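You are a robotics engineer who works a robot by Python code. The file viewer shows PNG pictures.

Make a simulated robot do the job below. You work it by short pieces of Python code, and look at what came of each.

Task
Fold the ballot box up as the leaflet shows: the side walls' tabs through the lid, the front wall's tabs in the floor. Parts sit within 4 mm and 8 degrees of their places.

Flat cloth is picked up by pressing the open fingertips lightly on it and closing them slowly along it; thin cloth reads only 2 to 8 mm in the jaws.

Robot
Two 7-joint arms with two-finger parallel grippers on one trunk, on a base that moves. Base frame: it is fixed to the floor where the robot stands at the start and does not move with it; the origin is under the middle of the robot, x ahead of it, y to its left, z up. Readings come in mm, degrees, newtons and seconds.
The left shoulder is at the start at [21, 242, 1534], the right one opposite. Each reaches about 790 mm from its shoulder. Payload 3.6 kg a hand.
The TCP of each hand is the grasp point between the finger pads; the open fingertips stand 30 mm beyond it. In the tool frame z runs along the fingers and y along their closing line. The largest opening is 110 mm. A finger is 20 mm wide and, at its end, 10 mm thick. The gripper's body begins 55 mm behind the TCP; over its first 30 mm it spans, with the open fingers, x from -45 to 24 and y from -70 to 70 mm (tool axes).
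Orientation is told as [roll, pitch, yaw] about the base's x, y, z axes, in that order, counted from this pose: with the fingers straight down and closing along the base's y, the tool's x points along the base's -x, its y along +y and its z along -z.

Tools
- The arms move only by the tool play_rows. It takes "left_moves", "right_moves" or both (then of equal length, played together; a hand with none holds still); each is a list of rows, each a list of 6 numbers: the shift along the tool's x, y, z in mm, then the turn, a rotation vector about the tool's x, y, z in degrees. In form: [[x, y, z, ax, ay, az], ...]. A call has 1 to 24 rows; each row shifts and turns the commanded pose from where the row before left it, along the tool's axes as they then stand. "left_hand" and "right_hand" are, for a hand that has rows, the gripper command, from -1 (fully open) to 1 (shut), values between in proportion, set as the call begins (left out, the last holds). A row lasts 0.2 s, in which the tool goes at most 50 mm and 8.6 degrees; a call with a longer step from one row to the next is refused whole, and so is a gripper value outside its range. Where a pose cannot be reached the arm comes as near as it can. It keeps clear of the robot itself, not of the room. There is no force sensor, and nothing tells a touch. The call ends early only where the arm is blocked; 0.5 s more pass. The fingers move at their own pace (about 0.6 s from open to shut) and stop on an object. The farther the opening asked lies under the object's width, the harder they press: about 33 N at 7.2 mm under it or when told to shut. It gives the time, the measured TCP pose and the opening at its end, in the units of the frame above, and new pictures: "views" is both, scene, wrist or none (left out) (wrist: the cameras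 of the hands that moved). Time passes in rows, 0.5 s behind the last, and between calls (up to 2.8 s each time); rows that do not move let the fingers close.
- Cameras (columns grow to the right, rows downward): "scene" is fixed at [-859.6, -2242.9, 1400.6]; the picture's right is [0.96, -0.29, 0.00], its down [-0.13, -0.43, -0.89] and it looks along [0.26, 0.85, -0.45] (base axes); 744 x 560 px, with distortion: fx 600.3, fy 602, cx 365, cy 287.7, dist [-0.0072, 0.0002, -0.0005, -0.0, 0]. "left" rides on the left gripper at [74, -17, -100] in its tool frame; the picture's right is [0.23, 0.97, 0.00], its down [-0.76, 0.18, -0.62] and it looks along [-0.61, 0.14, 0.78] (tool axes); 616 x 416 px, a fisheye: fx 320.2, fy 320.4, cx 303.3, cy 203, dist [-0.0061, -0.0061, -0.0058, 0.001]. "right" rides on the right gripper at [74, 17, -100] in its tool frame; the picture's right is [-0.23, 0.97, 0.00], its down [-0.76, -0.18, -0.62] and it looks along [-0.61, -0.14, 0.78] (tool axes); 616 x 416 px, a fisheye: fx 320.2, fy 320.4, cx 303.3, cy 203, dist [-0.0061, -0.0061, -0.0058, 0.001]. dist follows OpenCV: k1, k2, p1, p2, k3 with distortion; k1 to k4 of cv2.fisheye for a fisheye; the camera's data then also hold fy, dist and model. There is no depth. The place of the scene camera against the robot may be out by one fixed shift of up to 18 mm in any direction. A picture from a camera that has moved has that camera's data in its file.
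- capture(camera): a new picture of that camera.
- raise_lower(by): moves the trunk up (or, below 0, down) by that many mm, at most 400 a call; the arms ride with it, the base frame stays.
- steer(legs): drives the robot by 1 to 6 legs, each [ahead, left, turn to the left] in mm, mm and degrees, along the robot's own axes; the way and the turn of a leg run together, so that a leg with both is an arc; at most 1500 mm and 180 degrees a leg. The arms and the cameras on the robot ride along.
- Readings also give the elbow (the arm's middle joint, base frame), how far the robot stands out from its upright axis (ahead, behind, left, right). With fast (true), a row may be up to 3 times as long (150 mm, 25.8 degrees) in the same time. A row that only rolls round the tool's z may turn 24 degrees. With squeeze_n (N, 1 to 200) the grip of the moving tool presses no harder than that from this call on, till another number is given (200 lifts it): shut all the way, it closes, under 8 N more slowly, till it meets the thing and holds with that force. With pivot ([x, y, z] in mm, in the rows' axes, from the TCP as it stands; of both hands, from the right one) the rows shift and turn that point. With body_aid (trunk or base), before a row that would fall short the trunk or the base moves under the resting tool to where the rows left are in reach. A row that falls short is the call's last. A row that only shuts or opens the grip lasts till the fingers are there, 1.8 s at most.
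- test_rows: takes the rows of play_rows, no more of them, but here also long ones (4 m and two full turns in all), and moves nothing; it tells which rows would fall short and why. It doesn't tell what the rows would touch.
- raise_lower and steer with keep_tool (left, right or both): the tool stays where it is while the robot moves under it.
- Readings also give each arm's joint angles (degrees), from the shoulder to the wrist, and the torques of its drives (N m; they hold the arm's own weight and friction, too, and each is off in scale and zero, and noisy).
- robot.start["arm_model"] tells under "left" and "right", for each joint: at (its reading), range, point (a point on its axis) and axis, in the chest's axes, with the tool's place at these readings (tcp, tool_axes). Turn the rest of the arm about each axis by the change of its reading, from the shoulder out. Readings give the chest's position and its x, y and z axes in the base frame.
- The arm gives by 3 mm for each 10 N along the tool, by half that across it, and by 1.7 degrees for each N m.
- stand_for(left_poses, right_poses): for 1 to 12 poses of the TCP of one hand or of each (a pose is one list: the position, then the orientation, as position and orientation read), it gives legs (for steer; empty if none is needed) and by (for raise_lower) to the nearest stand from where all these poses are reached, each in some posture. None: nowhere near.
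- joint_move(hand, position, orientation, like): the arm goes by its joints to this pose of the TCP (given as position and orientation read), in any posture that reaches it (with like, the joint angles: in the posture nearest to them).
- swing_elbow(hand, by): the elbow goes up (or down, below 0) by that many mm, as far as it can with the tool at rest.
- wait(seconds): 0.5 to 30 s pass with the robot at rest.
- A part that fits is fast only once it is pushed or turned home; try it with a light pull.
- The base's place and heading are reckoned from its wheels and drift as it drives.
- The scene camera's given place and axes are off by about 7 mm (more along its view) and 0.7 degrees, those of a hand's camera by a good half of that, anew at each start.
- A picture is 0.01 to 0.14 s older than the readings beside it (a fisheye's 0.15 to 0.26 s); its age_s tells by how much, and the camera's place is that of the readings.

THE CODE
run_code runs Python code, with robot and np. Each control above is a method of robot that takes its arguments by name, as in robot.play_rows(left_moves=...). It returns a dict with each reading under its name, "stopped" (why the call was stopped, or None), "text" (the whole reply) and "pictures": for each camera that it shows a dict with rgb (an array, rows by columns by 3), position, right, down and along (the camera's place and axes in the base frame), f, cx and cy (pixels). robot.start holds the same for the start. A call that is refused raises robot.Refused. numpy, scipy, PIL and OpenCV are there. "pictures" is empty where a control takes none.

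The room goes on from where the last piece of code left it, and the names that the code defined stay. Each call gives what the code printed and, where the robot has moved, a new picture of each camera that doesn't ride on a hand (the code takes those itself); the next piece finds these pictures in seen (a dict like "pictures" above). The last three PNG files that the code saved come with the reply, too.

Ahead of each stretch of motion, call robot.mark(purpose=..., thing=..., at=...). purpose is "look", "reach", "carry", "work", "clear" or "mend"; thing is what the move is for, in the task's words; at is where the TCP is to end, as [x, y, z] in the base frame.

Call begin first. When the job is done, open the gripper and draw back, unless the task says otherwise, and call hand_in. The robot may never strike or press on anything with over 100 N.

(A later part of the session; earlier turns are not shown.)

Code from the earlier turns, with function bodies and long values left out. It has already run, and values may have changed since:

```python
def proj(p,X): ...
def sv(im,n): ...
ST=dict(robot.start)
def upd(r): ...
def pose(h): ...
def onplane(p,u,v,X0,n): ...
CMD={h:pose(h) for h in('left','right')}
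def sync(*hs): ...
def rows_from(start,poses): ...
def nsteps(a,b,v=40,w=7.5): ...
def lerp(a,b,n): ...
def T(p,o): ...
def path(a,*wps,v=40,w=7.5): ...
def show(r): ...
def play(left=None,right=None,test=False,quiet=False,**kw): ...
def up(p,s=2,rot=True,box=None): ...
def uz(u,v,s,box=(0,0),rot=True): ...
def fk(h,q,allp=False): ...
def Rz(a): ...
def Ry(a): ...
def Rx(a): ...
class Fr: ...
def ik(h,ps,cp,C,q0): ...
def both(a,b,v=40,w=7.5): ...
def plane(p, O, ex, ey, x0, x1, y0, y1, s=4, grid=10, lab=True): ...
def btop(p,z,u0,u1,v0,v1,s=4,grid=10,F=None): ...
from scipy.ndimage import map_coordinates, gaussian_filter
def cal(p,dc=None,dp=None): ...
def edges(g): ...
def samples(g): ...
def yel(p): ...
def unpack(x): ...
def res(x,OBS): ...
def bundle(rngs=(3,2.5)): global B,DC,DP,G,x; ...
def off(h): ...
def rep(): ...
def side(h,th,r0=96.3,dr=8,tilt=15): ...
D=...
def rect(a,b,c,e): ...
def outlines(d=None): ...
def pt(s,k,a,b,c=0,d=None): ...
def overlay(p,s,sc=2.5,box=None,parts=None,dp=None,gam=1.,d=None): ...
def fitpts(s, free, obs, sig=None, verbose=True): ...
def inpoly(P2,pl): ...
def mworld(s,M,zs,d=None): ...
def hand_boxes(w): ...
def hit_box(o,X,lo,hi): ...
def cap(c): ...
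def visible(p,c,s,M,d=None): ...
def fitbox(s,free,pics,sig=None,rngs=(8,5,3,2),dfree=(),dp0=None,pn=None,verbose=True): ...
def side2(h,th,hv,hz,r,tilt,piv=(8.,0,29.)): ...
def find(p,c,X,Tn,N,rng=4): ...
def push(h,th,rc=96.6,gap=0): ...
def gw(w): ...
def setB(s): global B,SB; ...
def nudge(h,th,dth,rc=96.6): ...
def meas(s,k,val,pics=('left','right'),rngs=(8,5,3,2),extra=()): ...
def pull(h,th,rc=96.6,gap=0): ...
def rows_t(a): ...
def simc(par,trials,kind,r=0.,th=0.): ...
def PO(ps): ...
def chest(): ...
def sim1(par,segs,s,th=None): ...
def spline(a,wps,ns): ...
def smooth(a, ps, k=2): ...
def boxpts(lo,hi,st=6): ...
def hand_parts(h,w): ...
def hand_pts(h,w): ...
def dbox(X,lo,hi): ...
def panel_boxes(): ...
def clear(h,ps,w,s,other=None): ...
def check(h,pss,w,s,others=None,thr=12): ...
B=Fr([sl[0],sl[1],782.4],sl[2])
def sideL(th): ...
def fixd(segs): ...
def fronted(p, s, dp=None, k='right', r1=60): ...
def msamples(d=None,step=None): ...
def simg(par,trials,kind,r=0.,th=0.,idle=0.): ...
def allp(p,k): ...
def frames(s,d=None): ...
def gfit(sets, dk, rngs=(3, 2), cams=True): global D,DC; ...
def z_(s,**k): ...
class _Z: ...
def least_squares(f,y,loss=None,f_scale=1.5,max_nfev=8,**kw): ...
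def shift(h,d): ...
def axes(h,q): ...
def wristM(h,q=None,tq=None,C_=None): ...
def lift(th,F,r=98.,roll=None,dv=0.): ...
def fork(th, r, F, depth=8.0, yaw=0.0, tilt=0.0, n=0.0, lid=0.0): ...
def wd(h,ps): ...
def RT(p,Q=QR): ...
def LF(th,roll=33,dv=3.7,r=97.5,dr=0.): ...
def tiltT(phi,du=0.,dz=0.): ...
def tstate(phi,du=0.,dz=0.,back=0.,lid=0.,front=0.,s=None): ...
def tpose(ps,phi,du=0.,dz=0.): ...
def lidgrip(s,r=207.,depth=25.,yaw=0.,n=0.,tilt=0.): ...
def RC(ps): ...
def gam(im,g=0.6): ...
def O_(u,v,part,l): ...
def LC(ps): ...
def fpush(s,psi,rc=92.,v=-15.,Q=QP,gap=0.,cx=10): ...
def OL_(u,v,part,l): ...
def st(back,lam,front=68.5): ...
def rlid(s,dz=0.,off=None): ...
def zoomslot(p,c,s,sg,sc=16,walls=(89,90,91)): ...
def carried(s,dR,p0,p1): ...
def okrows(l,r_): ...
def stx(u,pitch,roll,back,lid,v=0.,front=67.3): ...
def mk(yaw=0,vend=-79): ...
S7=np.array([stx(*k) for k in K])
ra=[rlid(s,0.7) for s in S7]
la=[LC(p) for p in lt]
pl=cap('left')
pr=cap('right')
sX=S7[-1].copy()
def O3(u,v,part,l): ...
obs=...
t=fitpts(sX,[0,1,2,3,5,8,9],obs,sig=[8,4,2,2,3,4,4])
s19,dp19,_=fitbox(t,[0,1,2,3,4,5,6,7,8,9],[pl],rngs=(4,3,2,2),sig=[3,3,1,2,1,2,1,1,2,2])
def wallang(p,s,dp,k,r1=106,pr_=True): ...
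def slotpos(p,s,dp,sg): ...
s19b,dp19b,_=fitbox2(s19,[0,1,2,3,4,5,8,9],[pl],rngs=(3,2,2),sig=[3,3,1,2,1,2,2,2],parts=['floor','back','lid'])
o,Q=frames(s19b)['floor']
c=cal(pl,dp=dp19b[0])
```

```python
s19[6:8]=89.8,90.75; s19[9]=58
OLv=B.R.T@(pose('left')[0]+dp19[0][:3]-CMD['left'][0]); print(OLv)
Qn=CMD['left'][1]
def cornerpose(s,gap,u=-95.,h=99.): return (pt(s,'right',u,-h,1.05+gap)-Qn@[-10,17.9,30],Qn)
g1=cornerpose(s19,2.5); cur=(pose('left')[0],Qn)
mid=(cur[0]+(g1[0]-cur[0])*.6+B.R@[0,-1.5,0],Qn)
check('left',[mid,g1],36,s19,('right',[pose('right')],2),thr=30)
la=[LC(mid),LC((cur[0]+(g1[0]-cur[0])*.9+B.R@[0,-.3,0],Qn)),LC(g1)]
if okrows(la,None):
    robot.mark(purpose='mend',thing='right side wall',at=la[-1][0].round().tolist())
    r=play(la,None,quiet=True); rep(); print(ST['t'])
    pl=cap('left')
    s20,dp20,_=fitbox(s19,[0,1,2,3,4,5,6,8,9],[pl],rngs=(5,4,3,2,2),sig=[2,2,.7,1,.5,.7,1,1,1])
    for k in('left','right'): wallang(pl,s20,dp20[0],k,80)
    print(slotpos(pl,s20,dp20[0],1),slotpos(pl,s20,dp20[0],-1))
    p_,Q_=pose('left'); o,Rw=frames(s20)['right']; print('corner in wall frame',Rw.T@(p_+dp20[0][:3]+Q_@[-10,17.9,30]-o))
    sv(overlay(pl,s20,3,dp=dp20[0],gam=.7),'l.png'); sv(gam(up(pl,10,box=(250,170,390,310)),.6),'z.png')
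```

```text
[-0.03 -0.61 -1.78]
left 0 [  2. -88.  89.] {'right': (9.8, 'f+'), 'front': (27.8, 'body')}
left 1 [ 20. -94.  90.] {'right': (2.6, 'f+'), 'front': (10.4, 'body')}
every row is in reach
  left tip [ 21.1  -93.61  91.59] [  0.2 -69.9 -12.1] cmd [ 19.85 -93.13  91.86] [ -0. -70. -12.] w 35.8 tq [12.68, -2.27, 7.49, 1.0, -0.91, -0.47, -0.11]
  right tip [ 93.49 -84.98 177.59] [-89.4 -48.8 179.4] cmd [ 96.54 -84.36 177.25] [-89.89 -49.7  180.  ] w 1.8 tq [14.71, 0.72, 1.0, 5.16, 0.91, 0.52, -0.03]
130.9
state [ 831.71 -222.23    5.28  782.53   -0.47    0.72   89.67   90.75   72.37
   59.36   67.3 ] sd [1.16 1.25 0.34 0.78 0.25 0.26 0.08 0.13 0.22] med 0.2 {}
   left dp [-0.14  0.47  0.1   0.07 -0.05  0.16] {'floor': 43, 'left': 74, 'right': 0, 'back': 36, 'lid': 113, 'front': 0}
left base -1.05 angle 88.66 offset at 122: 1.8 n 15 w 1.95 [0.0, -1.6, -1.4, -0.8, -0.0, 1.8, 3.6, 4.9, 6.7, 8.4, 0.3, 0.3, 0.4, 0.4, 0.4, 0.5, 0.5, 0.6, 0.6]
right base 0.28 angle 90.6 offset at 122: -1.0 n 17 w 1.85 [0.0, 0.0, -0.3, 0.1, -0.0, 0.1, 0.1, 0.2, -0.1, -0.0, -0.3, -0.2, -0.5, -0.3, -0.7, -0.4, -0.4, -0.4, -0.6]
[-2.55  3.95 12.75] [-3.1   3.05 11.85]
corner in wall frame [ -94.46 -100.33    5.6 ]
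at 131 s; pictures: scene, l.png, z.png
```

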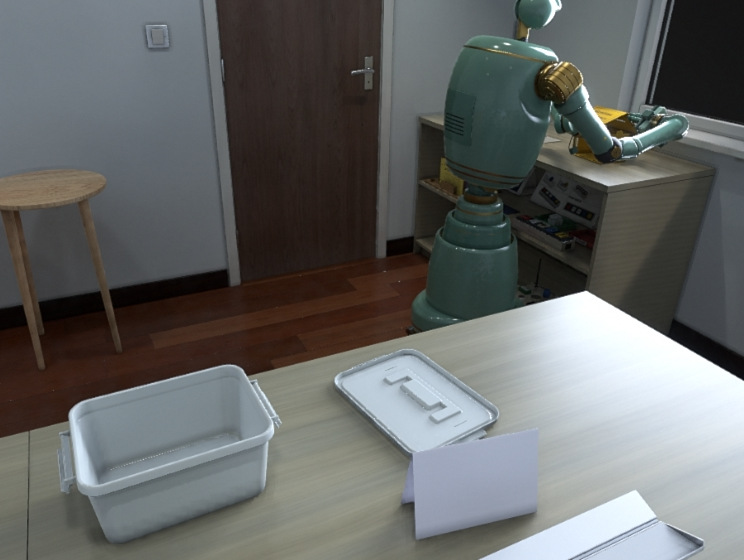

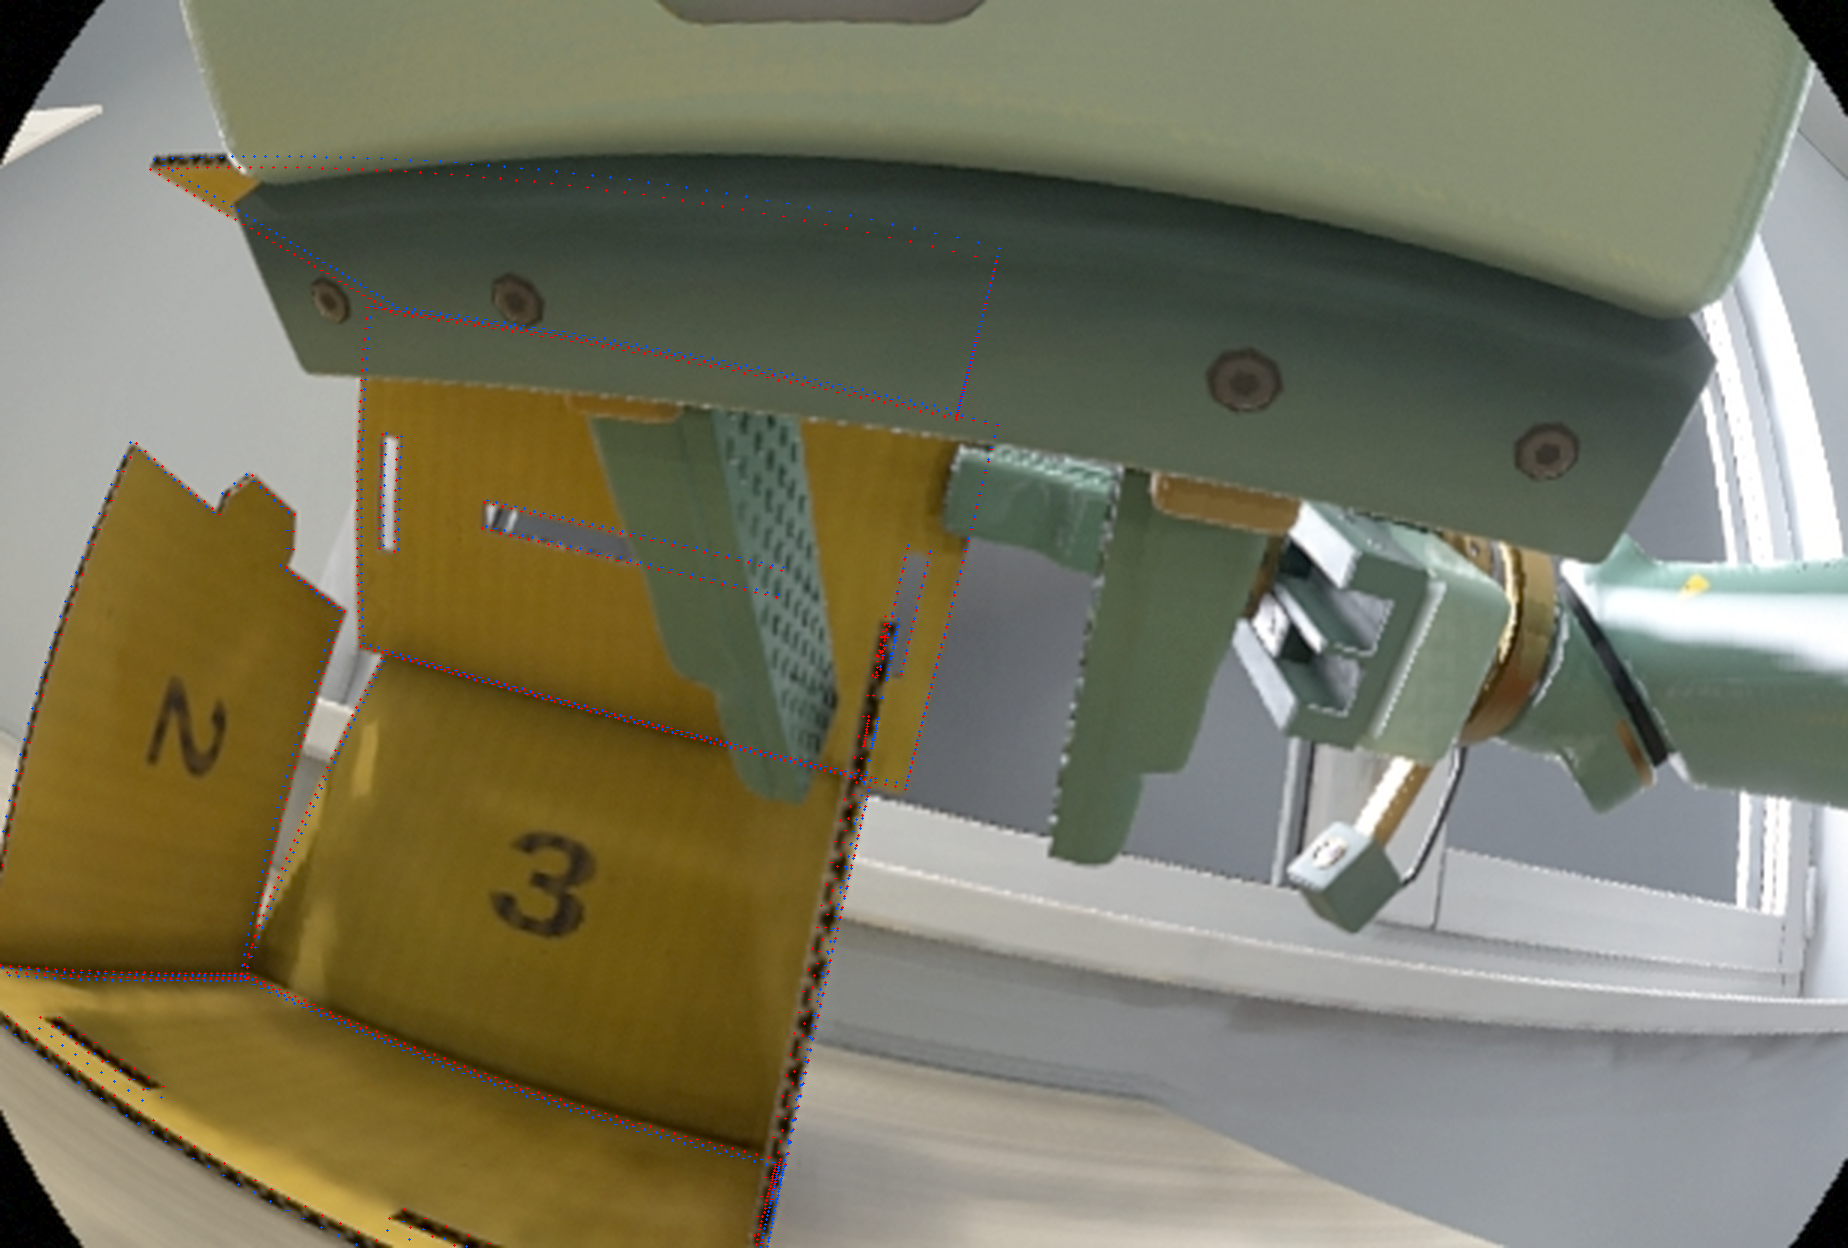

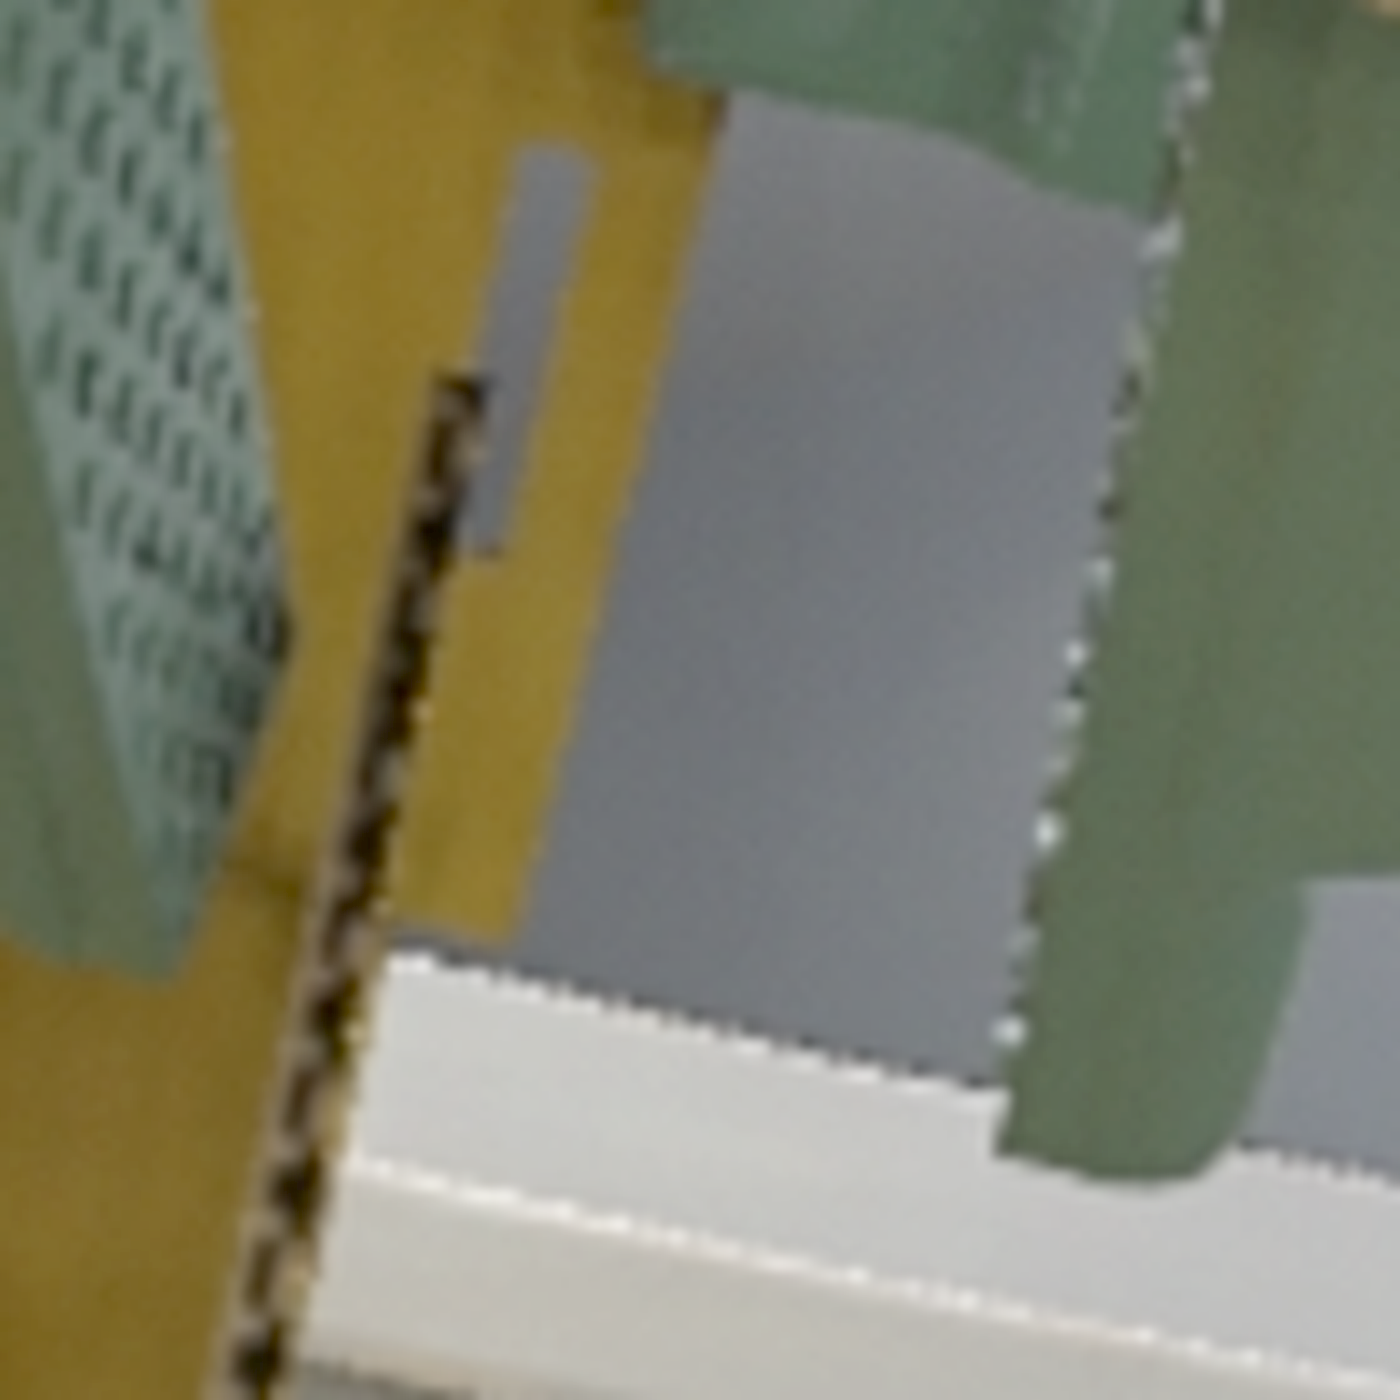

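```python
def edgeon(p,s,dp):
    # right wall's front edge and the lid's right slot, as lateral offsets in the box frame
    z=wallang(p,s,dp,'right',106); print('   slot',slotpos(p,s,dp,-1)); return z
z0=edgeon(pl,s20,dp20[0]); pl_before=pl
la=[shift('left',[0,-d,0]) for d in(3.0,4.0,4.4)]
r=play(la,None,quiet=True); rep(); print(ST['t'])
pl=cap('left')
s21,dp21,_=fitbox(s20,[0,1,2,3,4,5,6,8,9],[pl],rngs=(5,4,3,2,2),sig=[2,2,.7,1,.5,.7,1,1,1]); z1=edgeon(pl,s21,dp21[0])
sv(gam(up(pl,10,box=(250,170,390,310)),.6),'z.png')
```

```text
right base 0.55 angle 90.98 offset at 122: -1.53 n 23 w 1.95 [0.0, 0.0, -0.3, 0.1, -0.0, 0.1, 0.1, 0.2, -0.1, -0.0, -0.3, -0.2, -0.5, -0.3, -0.7, -0.4, -0.4, -0.4, -0.6, -0.5, -0.9, -1.1, -1.2, -1.3, -1.3]
   slot [-3.1   3.05 11.85]
  left tip [ 20.98 -98.53  90.89] [  0.1 -69.9 -12. ] cmd [ 19.85 -97.53  91.86] [ -0. -70. -12.] w 35.8 tq [12.31, -2.31, 7.34, 1.21, -0.87, -0.56, -0.14]
  right tip [ 93.49 -84.98 177.59] [-89.4 -48.8 179.4] cmd [ 96.54 -84.36 177.25] [-89.89 -49.7  180.  ] w 1.8 tq [14.61, 0.89, 0.92, 5.23, 0.91, 0.58, -0.03]
131.6
state [ 831.56 -222.2     5.19  782.4    -0.36    0.54   89.62   90.75   72.36
   59.55   67.3 ] sd [1.16 1.18 0.33 0.78 0.25 0.26 0.09 0.13 0.21] med 0.28 {}
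   left dp [ 0.05 -0.01  0.13 -0.02 -0.    0.02] {'floor': 43, 'left': 71, 'right': 0, 'back': 65, 'lid': 116, 'front': 0}
right base 0.54 angle 89.76 offset at 122: 1.05 n 23 w 1.7 [0.0, 0.0, 0.2, 0.5, 0.5, 0.8, 0.8, 1.1, 0.8, 1.0, 0.7, 0.8, 0.6, 0.8, 0.6, 0.8, 0.9, 0.9, 0.9, 1.1, 0.8, 1.0, 1.1, 0.8, 0.6]
   slot [-3.15  3.1  11.8 ]
at 132 s; pictures: scene, z.png
```

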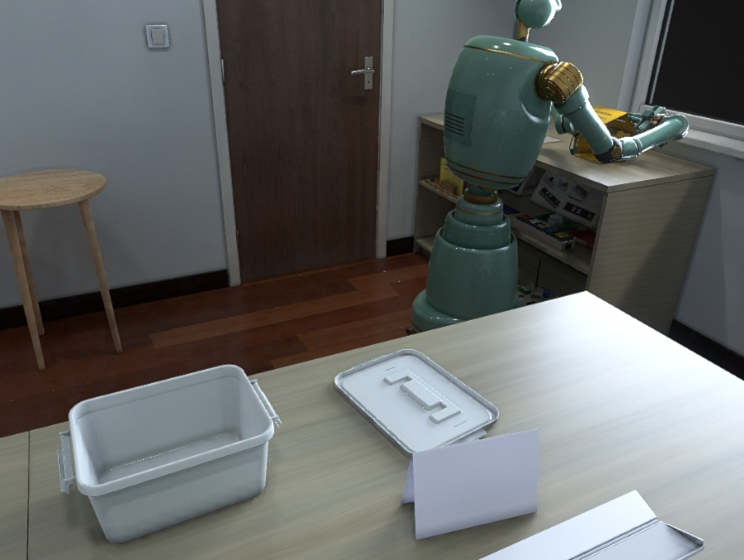

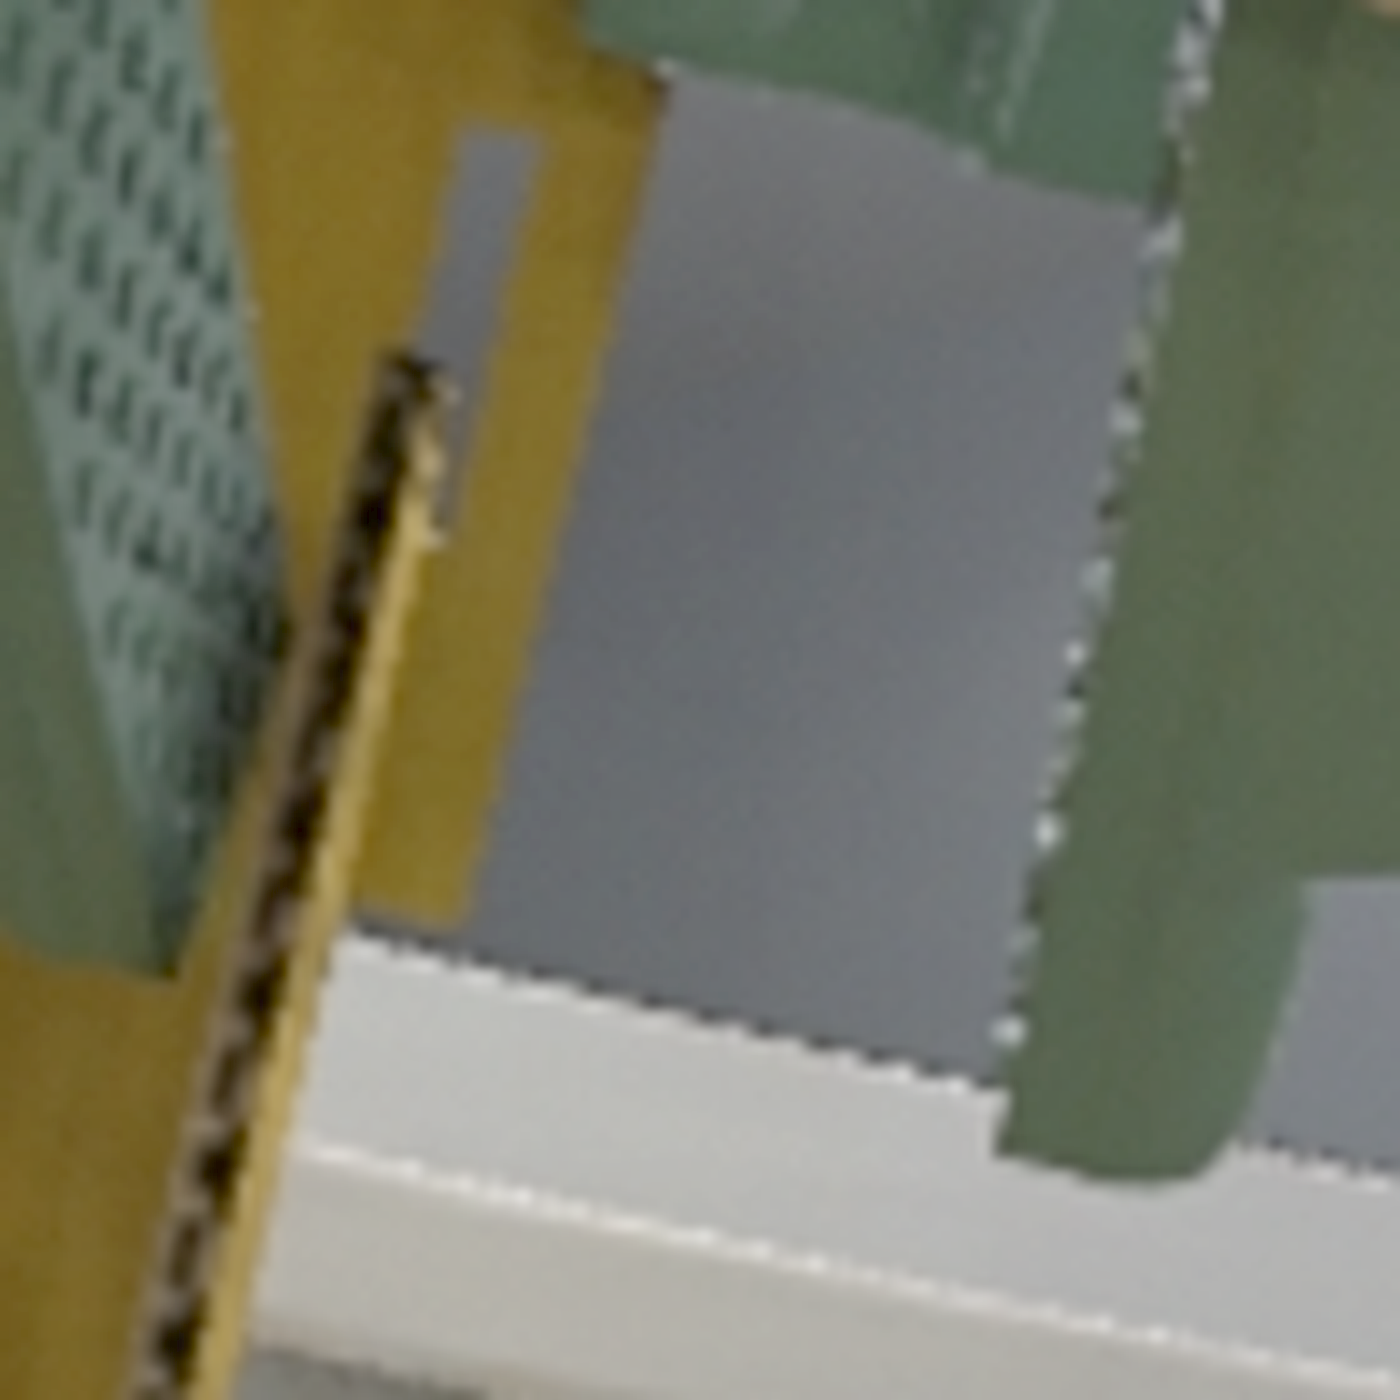

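```python
t0_=B.inv(CMD['left'])[0]; Qb=B.R.T@CMD['left'][1]
la=[B.tip(t0_+d,Qb) for d in([-7,2.5,0],[-25,8,0],[-44,13,-1])]
if okrows(la,None):
    robot.mark(purpose='clear',thing='right side wall',at=la[-1][0].round().tolist())
    r=play(la,None,quiet=True,left_hand=gw(46)); rep(); print(ST['t'])
    pl=cap('left')
    s22,dp22,_=fitbox(s21,[0,1,2,3,4,5,6,8,9],[pl],rngs=(5,4,3,2,2),sig=[2,2,.7,1,.5,.7,1,1,1]); edgeon(pl,s22,dp22[0]); wallang(pl,s22,dp22[0],'left'); print(slotpos(pl,s22,dp22[0],1))
    sv(overlay(pl,s22,3,dp=dp22[0],gam=.7),'l.png')
```

```text
every row is in reach
  left tip [-22.08 -83.73  91.34] [  0. -70. -12.] cmd [-24.15 -84.53  90.86] [  0. -70. -12.] w 46.2 tq [10.83, -2.64, 7.29, 1.71, -0.81, -0.62, -0.17]
  right tip [ 93.49 -84.98 177.69] [-89.4 -48.9 179.4] cmd [ 96.54 -84.36 177.25] [-89.89 -49.7  180.  ] w 1.8 tq [14.94, 1.56, 0.94, 5.1, 0.92, 0.53, -0.01]
132.7
state [ 830.96 -222.21    5.44  782.39   -0.41    0.38   89.59   90.75   72.31
   59.37   67.3 ] sd [1.15 1.26 0.32 0.8  0.25 0.25 0.08 0.16 0.23] med 0.31 {}
   left dp [ 0.21  0.01  0.02  0.02  0.   -0.12] {'floor': 71, 'left': 82, 'right': 0, 'back': 29, 'lid': 103, 'front': 17}
right base -0.1 angle 89.27 offset at 122: 1.47 n 25 w 1.65 [-0.4, -0.1, -0.1, 0.2, 0.2, 0.4, 0.3, 0.5, 0.4, 0.7, 0.4, 0.7, 0.5, 0.8, 0.6, 0.8, 0.8, 0.9, 1.0, 1.0, 1.0, 0.8, 1.0, 0.9, 1.3]
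   slot [-3.05  3.1  11.75]
left base 0.66 angle 89.83 offset at 122: 1.02 n 25 w 1.9 [0.7, 0.6, 0.8, 0.6, 0.8, 0.7, 0.9, 0.7, 0.9, 0.7, 0.9, 0.8, 0.9, 0.9, 0.8, 0.9, 0.8, 0.9, 0.8, 1.0, 0.9, 1.1, 0.9, 1.1, 0.9]
[-2.65  3.9  12.2 ]
at 133 s; pictures: scene, l.png
```

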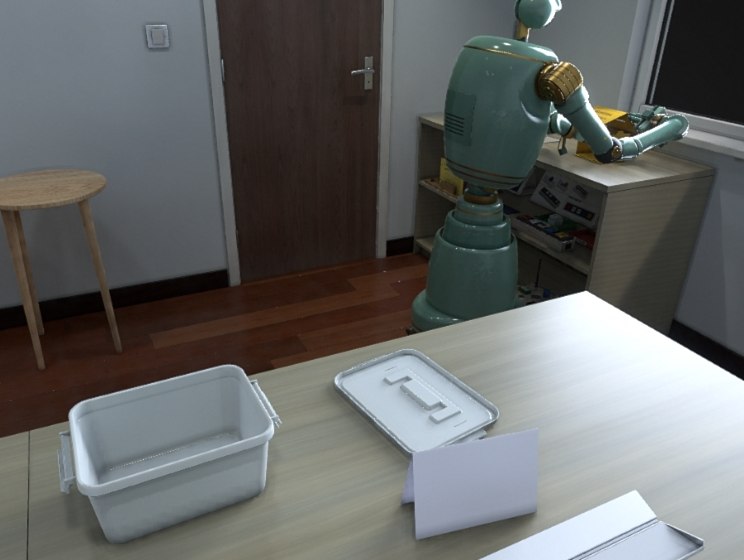

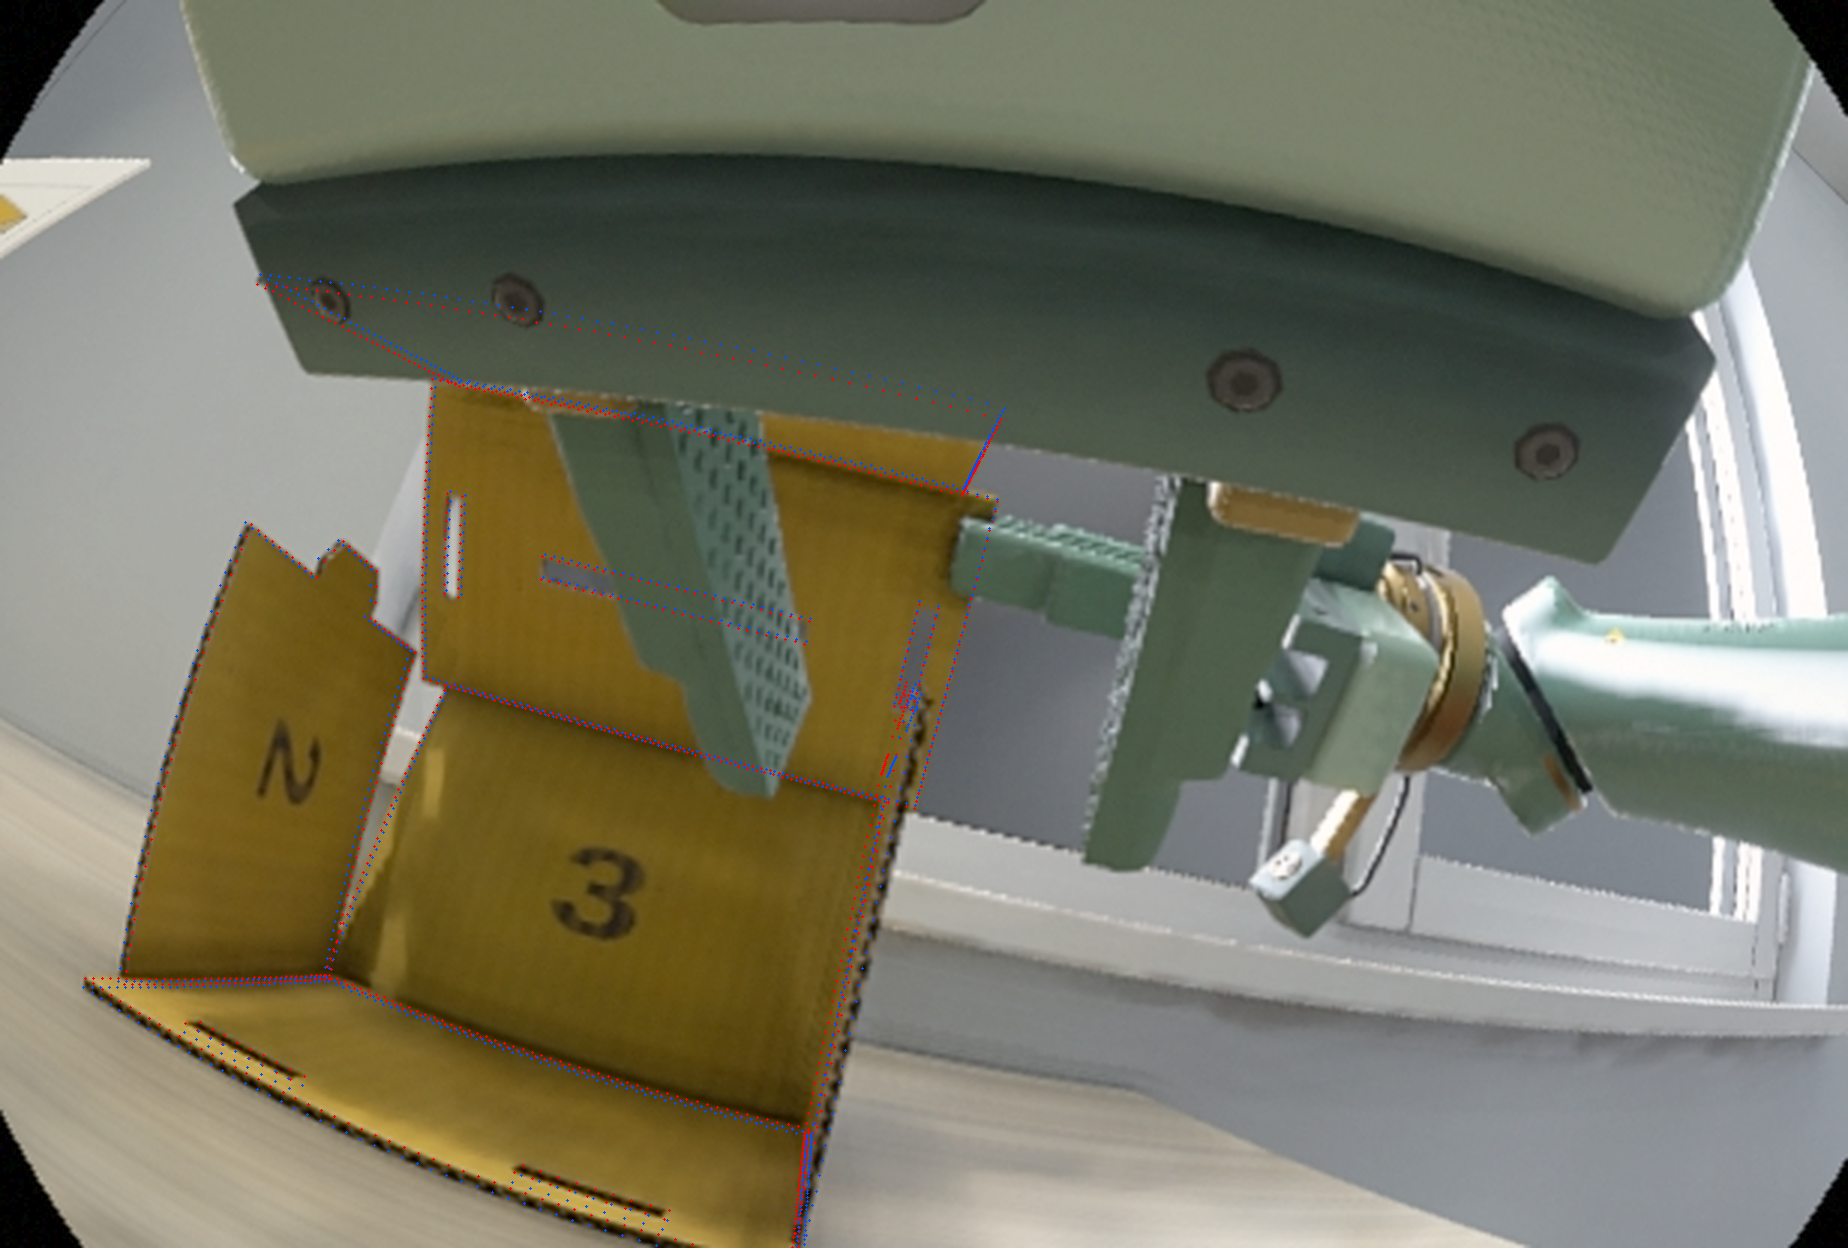

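```python
s22[6:8]=89.8,89.3
OLv=B.R.T@(pose('left')[0]+dp22[0][:3]-CMD['left'][0]); print(OLv); OLv=np.array([1.3,-.5,-.2])
W2=20.
def padpose(s,gap,h=96.,ov=13.):
    # the outer finger's pad (tool y=-W2/2) beside the wall's front edge, tips 'ov' past the edge
    return (pt(s,'right',D['u0'],-h,-1.05-gap)-Qn@[0,-W2/2,30-ov],Qn)
def padgap(s,dp,w):
    p_,Q_=pose('left'); X=np.array([pt(s,'right',D['u0'],-h,-1.05) for h in(86,96,106)]); return ((X-p_-dp[:3])@Q_).round(2)+[0,w/2,0]
g1=padpose(s22,2.6); cur=(pose('left')[0],Qn)
wp=[(cur[0]+(g1[0]-cur[0])*f+B.R@[0,d,0],Qn) for f,d in((.5,0),(.87,-1.5),(1,0))]
check('left',spline(cur,wp,[3,3,3]),W2,s22,('right',[pose('right')],2),thr=12)
la=[LC(p) for p in wp]
if okrows(la,None):
    robot.mark(purpose='mend',thing='right side wall',at=la[-1][0].round().tolist())
    r=play(la,None,quiet=True,left_hand=gw(W2)); rep(); print(ST['t'])
    pl=cap('left')
    s23,dp23,_=fitbox(s22,[0,1,2,3,4,5,6,8,9],[pl],rngs=(5,4,3,2,2),sig=[2,2,.7,1,.5,.7,1,1,1]); edgeon(pl,s23,dp23[0]); print(padgap(s23,dp23[0],ST['left_grip_width']))
    sv(gam(up(pl,10,box=(250,170,390,310)),.6),'z.png')
```

```text
[2.28 0.79 0.5 ]
left 2 [  3. -82.  92.] {'right': (11.8, 'f+')}
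left 3 [  9. -83.  92.] {'right': (8.3, 'f-')}
left 4 [ 16. -83.  92.] {'right': (6.8, 'f-')}
left 5 [ 22. -83.  92.] {'right': (5.7, 'f-'), 'front': (8.9, 'body')}
left 6 [ 24. -82.  92.] {'right': (4.6, 'f-'), 'front': (6.8, 'body')}
left 7 [ 26. -82.  92.] {'right': (3.6, 'f-'), 'front': (4.6, 'body')}
left 8 [ 28. -81.  92.] {'right': (2.6, 'f-'), 'front': (2.5, 'body')}
every row is in reach
  left tip [ 29.28 -80.32  91.99] [ -0.1 -70.1 -12. ] cmd [ 26.97 -80.48  91.95] [ -0. -70. -12.] w 19.8 tq [12.77, -1.17, 7.5, 1.44, -0.86, -0.54, -0.11]
  right tip [ 93.49 -84.98 177.59] [-89.4 -48.9 179.4] cmd [ 96.54 -84.36 177.25] [-89.89 -49.7  180.  ] w 1.8 tq [14.73, 1.35, 0.87, 5.4, 0.8, 0.52, -0.01]
133.6
state [ 830.55 -221.53    5.23  782.46   -0.6     0.59   89.7    89.3    72.19
   59.56   67.3 ] sd [1.15 1.19 0.34 0.77 0.26 0.26 0.08 0.13 0.21] med 0.37 {}
   left dp [ 0.15 -0.24 -0.08  0.03 -0.03 -0.01] {'floor': 36, 'left': 75, 'right': 0, 'back': 30, 'lid': 93, 'front': 0}
right base 0.12 angle 89.34 offset at 122: 1.54 n 21 w 1.95 [0.0, 0.0, 0.0, -0.4, 0.3, 0.5, 0.4, 0.7, 0.5, 0.7, 0.6, 0.8, 0.7, 0.8, 0.8, 0.9, 1.0, 1.0, 1.1, 1.1, 1.2, 1.1, 1.2, 1.2, 1.4]
   slot [-3.    3.25 11.7 ]
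[[ 9.59  3.12 18.14]
 [ 0.15  3.12 14.84]
 [-9.28  3.11 11.53]]
at 134 s; pictures: scene, z.png
```

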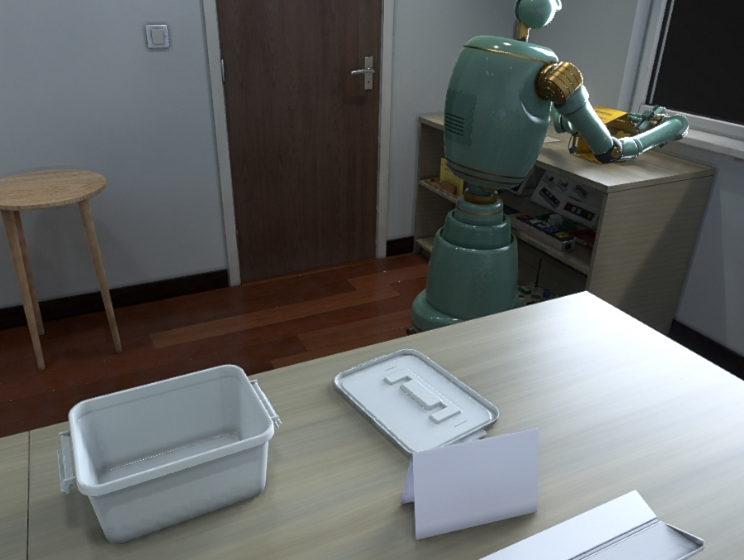

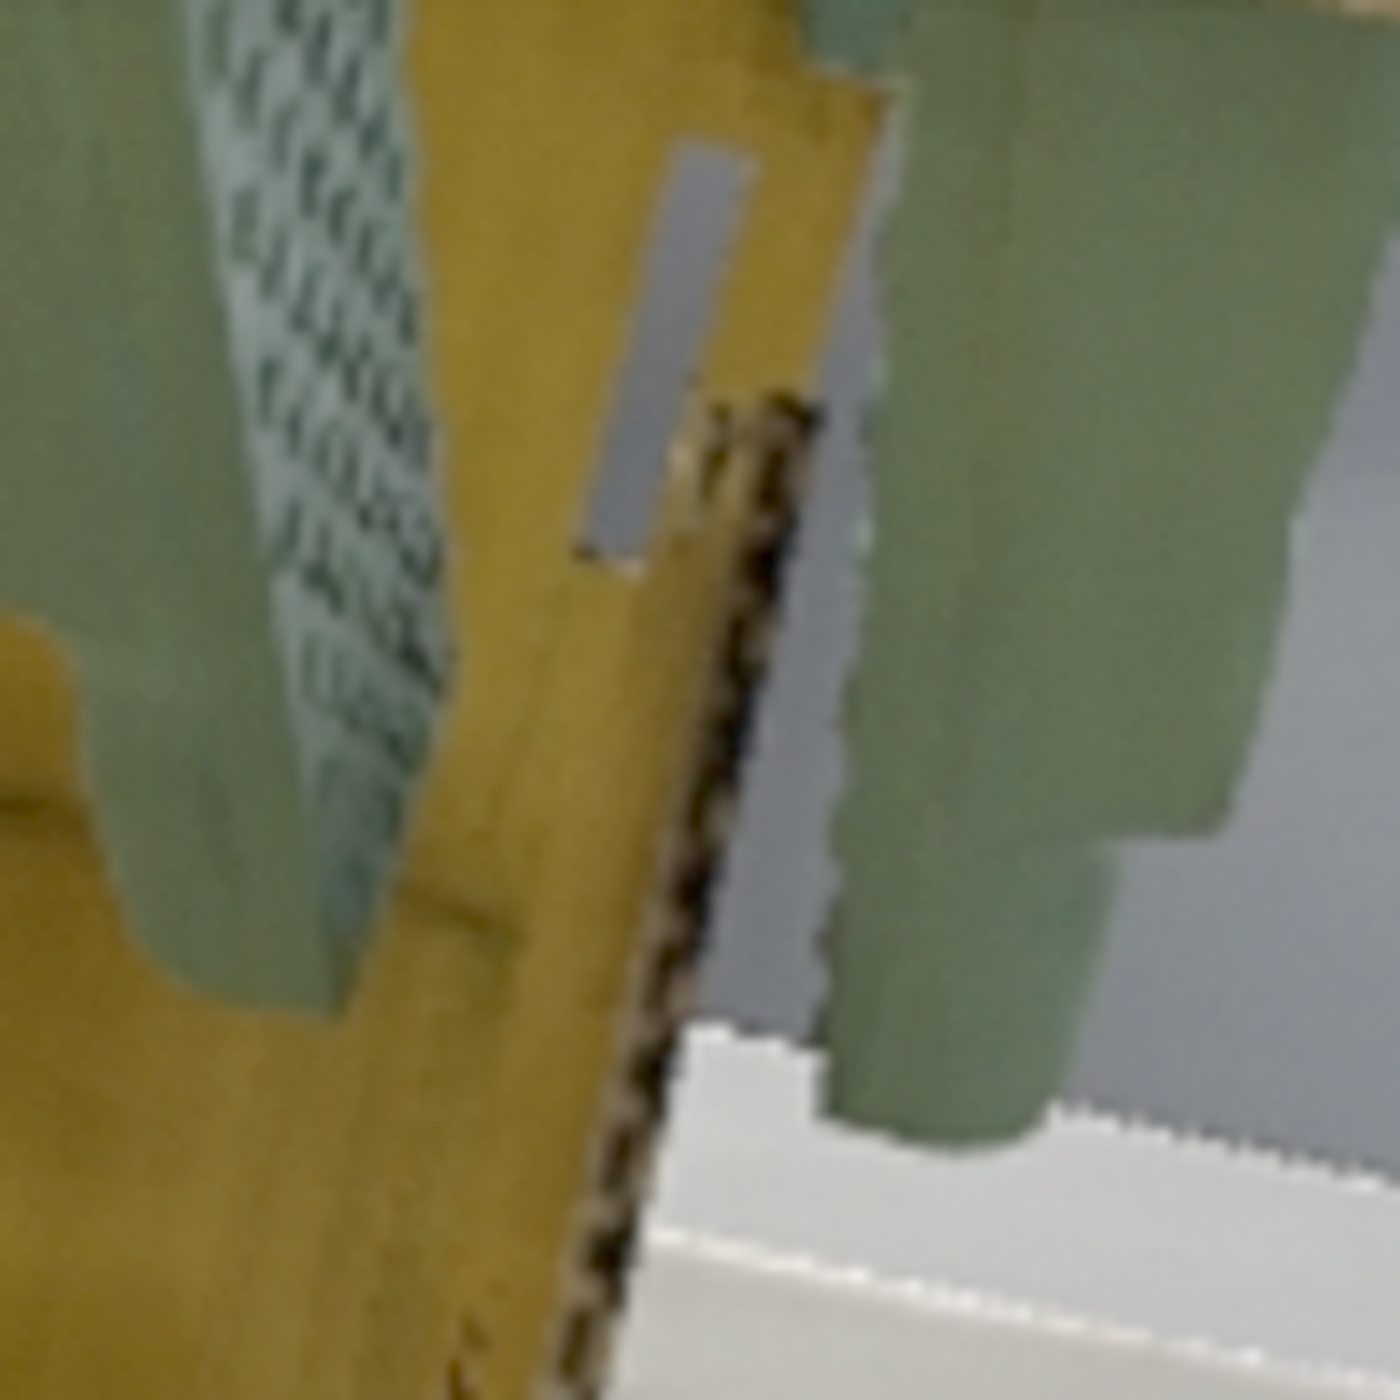

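```python
def fz(p,X,dp=None):
    c=cal(p); return ((np.array([615,415])-proj(c,X)-[250,170]+.5)*10-.5).round()
p_,Q_=pose('left'); w=ST['left_grip_width']/2
for cpt in[(10,-w,30),(10,-w,18),(10,w,30),(-10,w,30)]: print(cpt,fz(pl,p_+Q_@cpt))
c=cal(pl,dp=dp23[0])
for h in(86,96,106): print(h,((np.array([615,415])-proj(c,pt(s23,'right',D['u0'],-h,-1.05))-[250,170]+.5)*10-.5).round())
```

```text
(10, -9.9, 30) [ 772. 1089.]
(10, -9.9, 18) [782. 958.]
(10, 9.9, 30) [342. 997.]
(-10, 9.9, 30) [459. 643.]
86 [710. 936.]
96 [761. 706.]
106 [809. 485.]
at 134 s; pictures: none, as the robot has not moved
```

```python
la=[shift('left',[0,d,0]) for d in(2.7,3.8,4.2)]
r=play(la,None,quiet=True); rep(); print(ST['t'])
pl=cap('left')
s24,dp24,_=fitbox(s23,[0,1,2,3,4,5,6,8,9],[pl],rngs=(5,4,3,2,2),sig=[2,2,.7,1,.5,.7,1,1,1]); edgeon(pl,s24,dp24[0]); print(padgap(s24,dp24[0],ST['left_grip_width']))
sv(gam(up(pl,10,box=(250,170,390,310)),.6),'z.png')
```

```text
left tip [ 25.24 -76.57  90.84] [ -0.1 -70.  -12. ] cmd [ 26.97 -76.28  91.95] [ -0. -70. -12.] w 19.8 tq [12.3, -1.27, 7.43, 1.13, -0.83, -0.58, -0.09]
  right tip [ 93.35 -84.88 177.56] [-89.3 -48.9 179.6] cmd [ 96.54 -84.36 177.25] [-89.89 -49.7  180.  ] w 1.8 tq [14.82, 1.04, 0.91, 5.39, 0.91, 0.57, 0.01]
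134.3
state [ 830.42 -220.09    5.07  782.83   -0.45    0.57   89.78   89.3    72.4
   59.57   67.3 ] sd [1.14 1.24 0.33 0.79 0.26 0.26 0.08 0.12 0.21] med 0.37 {}
   left dp [ 0.05 -0.45 -0.37 -0.16  0.06 -0.05] {'floor': 36, 'left': 78, 'right': 22, 'back': 28, 'lid': 91, 'front': 0}
right base 0.92 angle 89.62 offset at 122: 1.72 n 21 w 1.9 [0.0, 0.0, 0.0, 0.0, 0.7, 1.1, 1.0, 1.3, 1.1, 1.4, 1.1, 1.4, 1.2, 1.4, 1.3, 1.5, 1.5, 1.6, 1.5, 1.4, 1.5, 1.5, 1.5, 1.4, 1.1]
   slot [-3.    3.25 11.8 ]
[[  6.68   1.96  21.63]
 [ -2.75   1.93  18.31]
 [-12.18   1.9   14.99]]
at 134 s; pictures: scene, z.png
```

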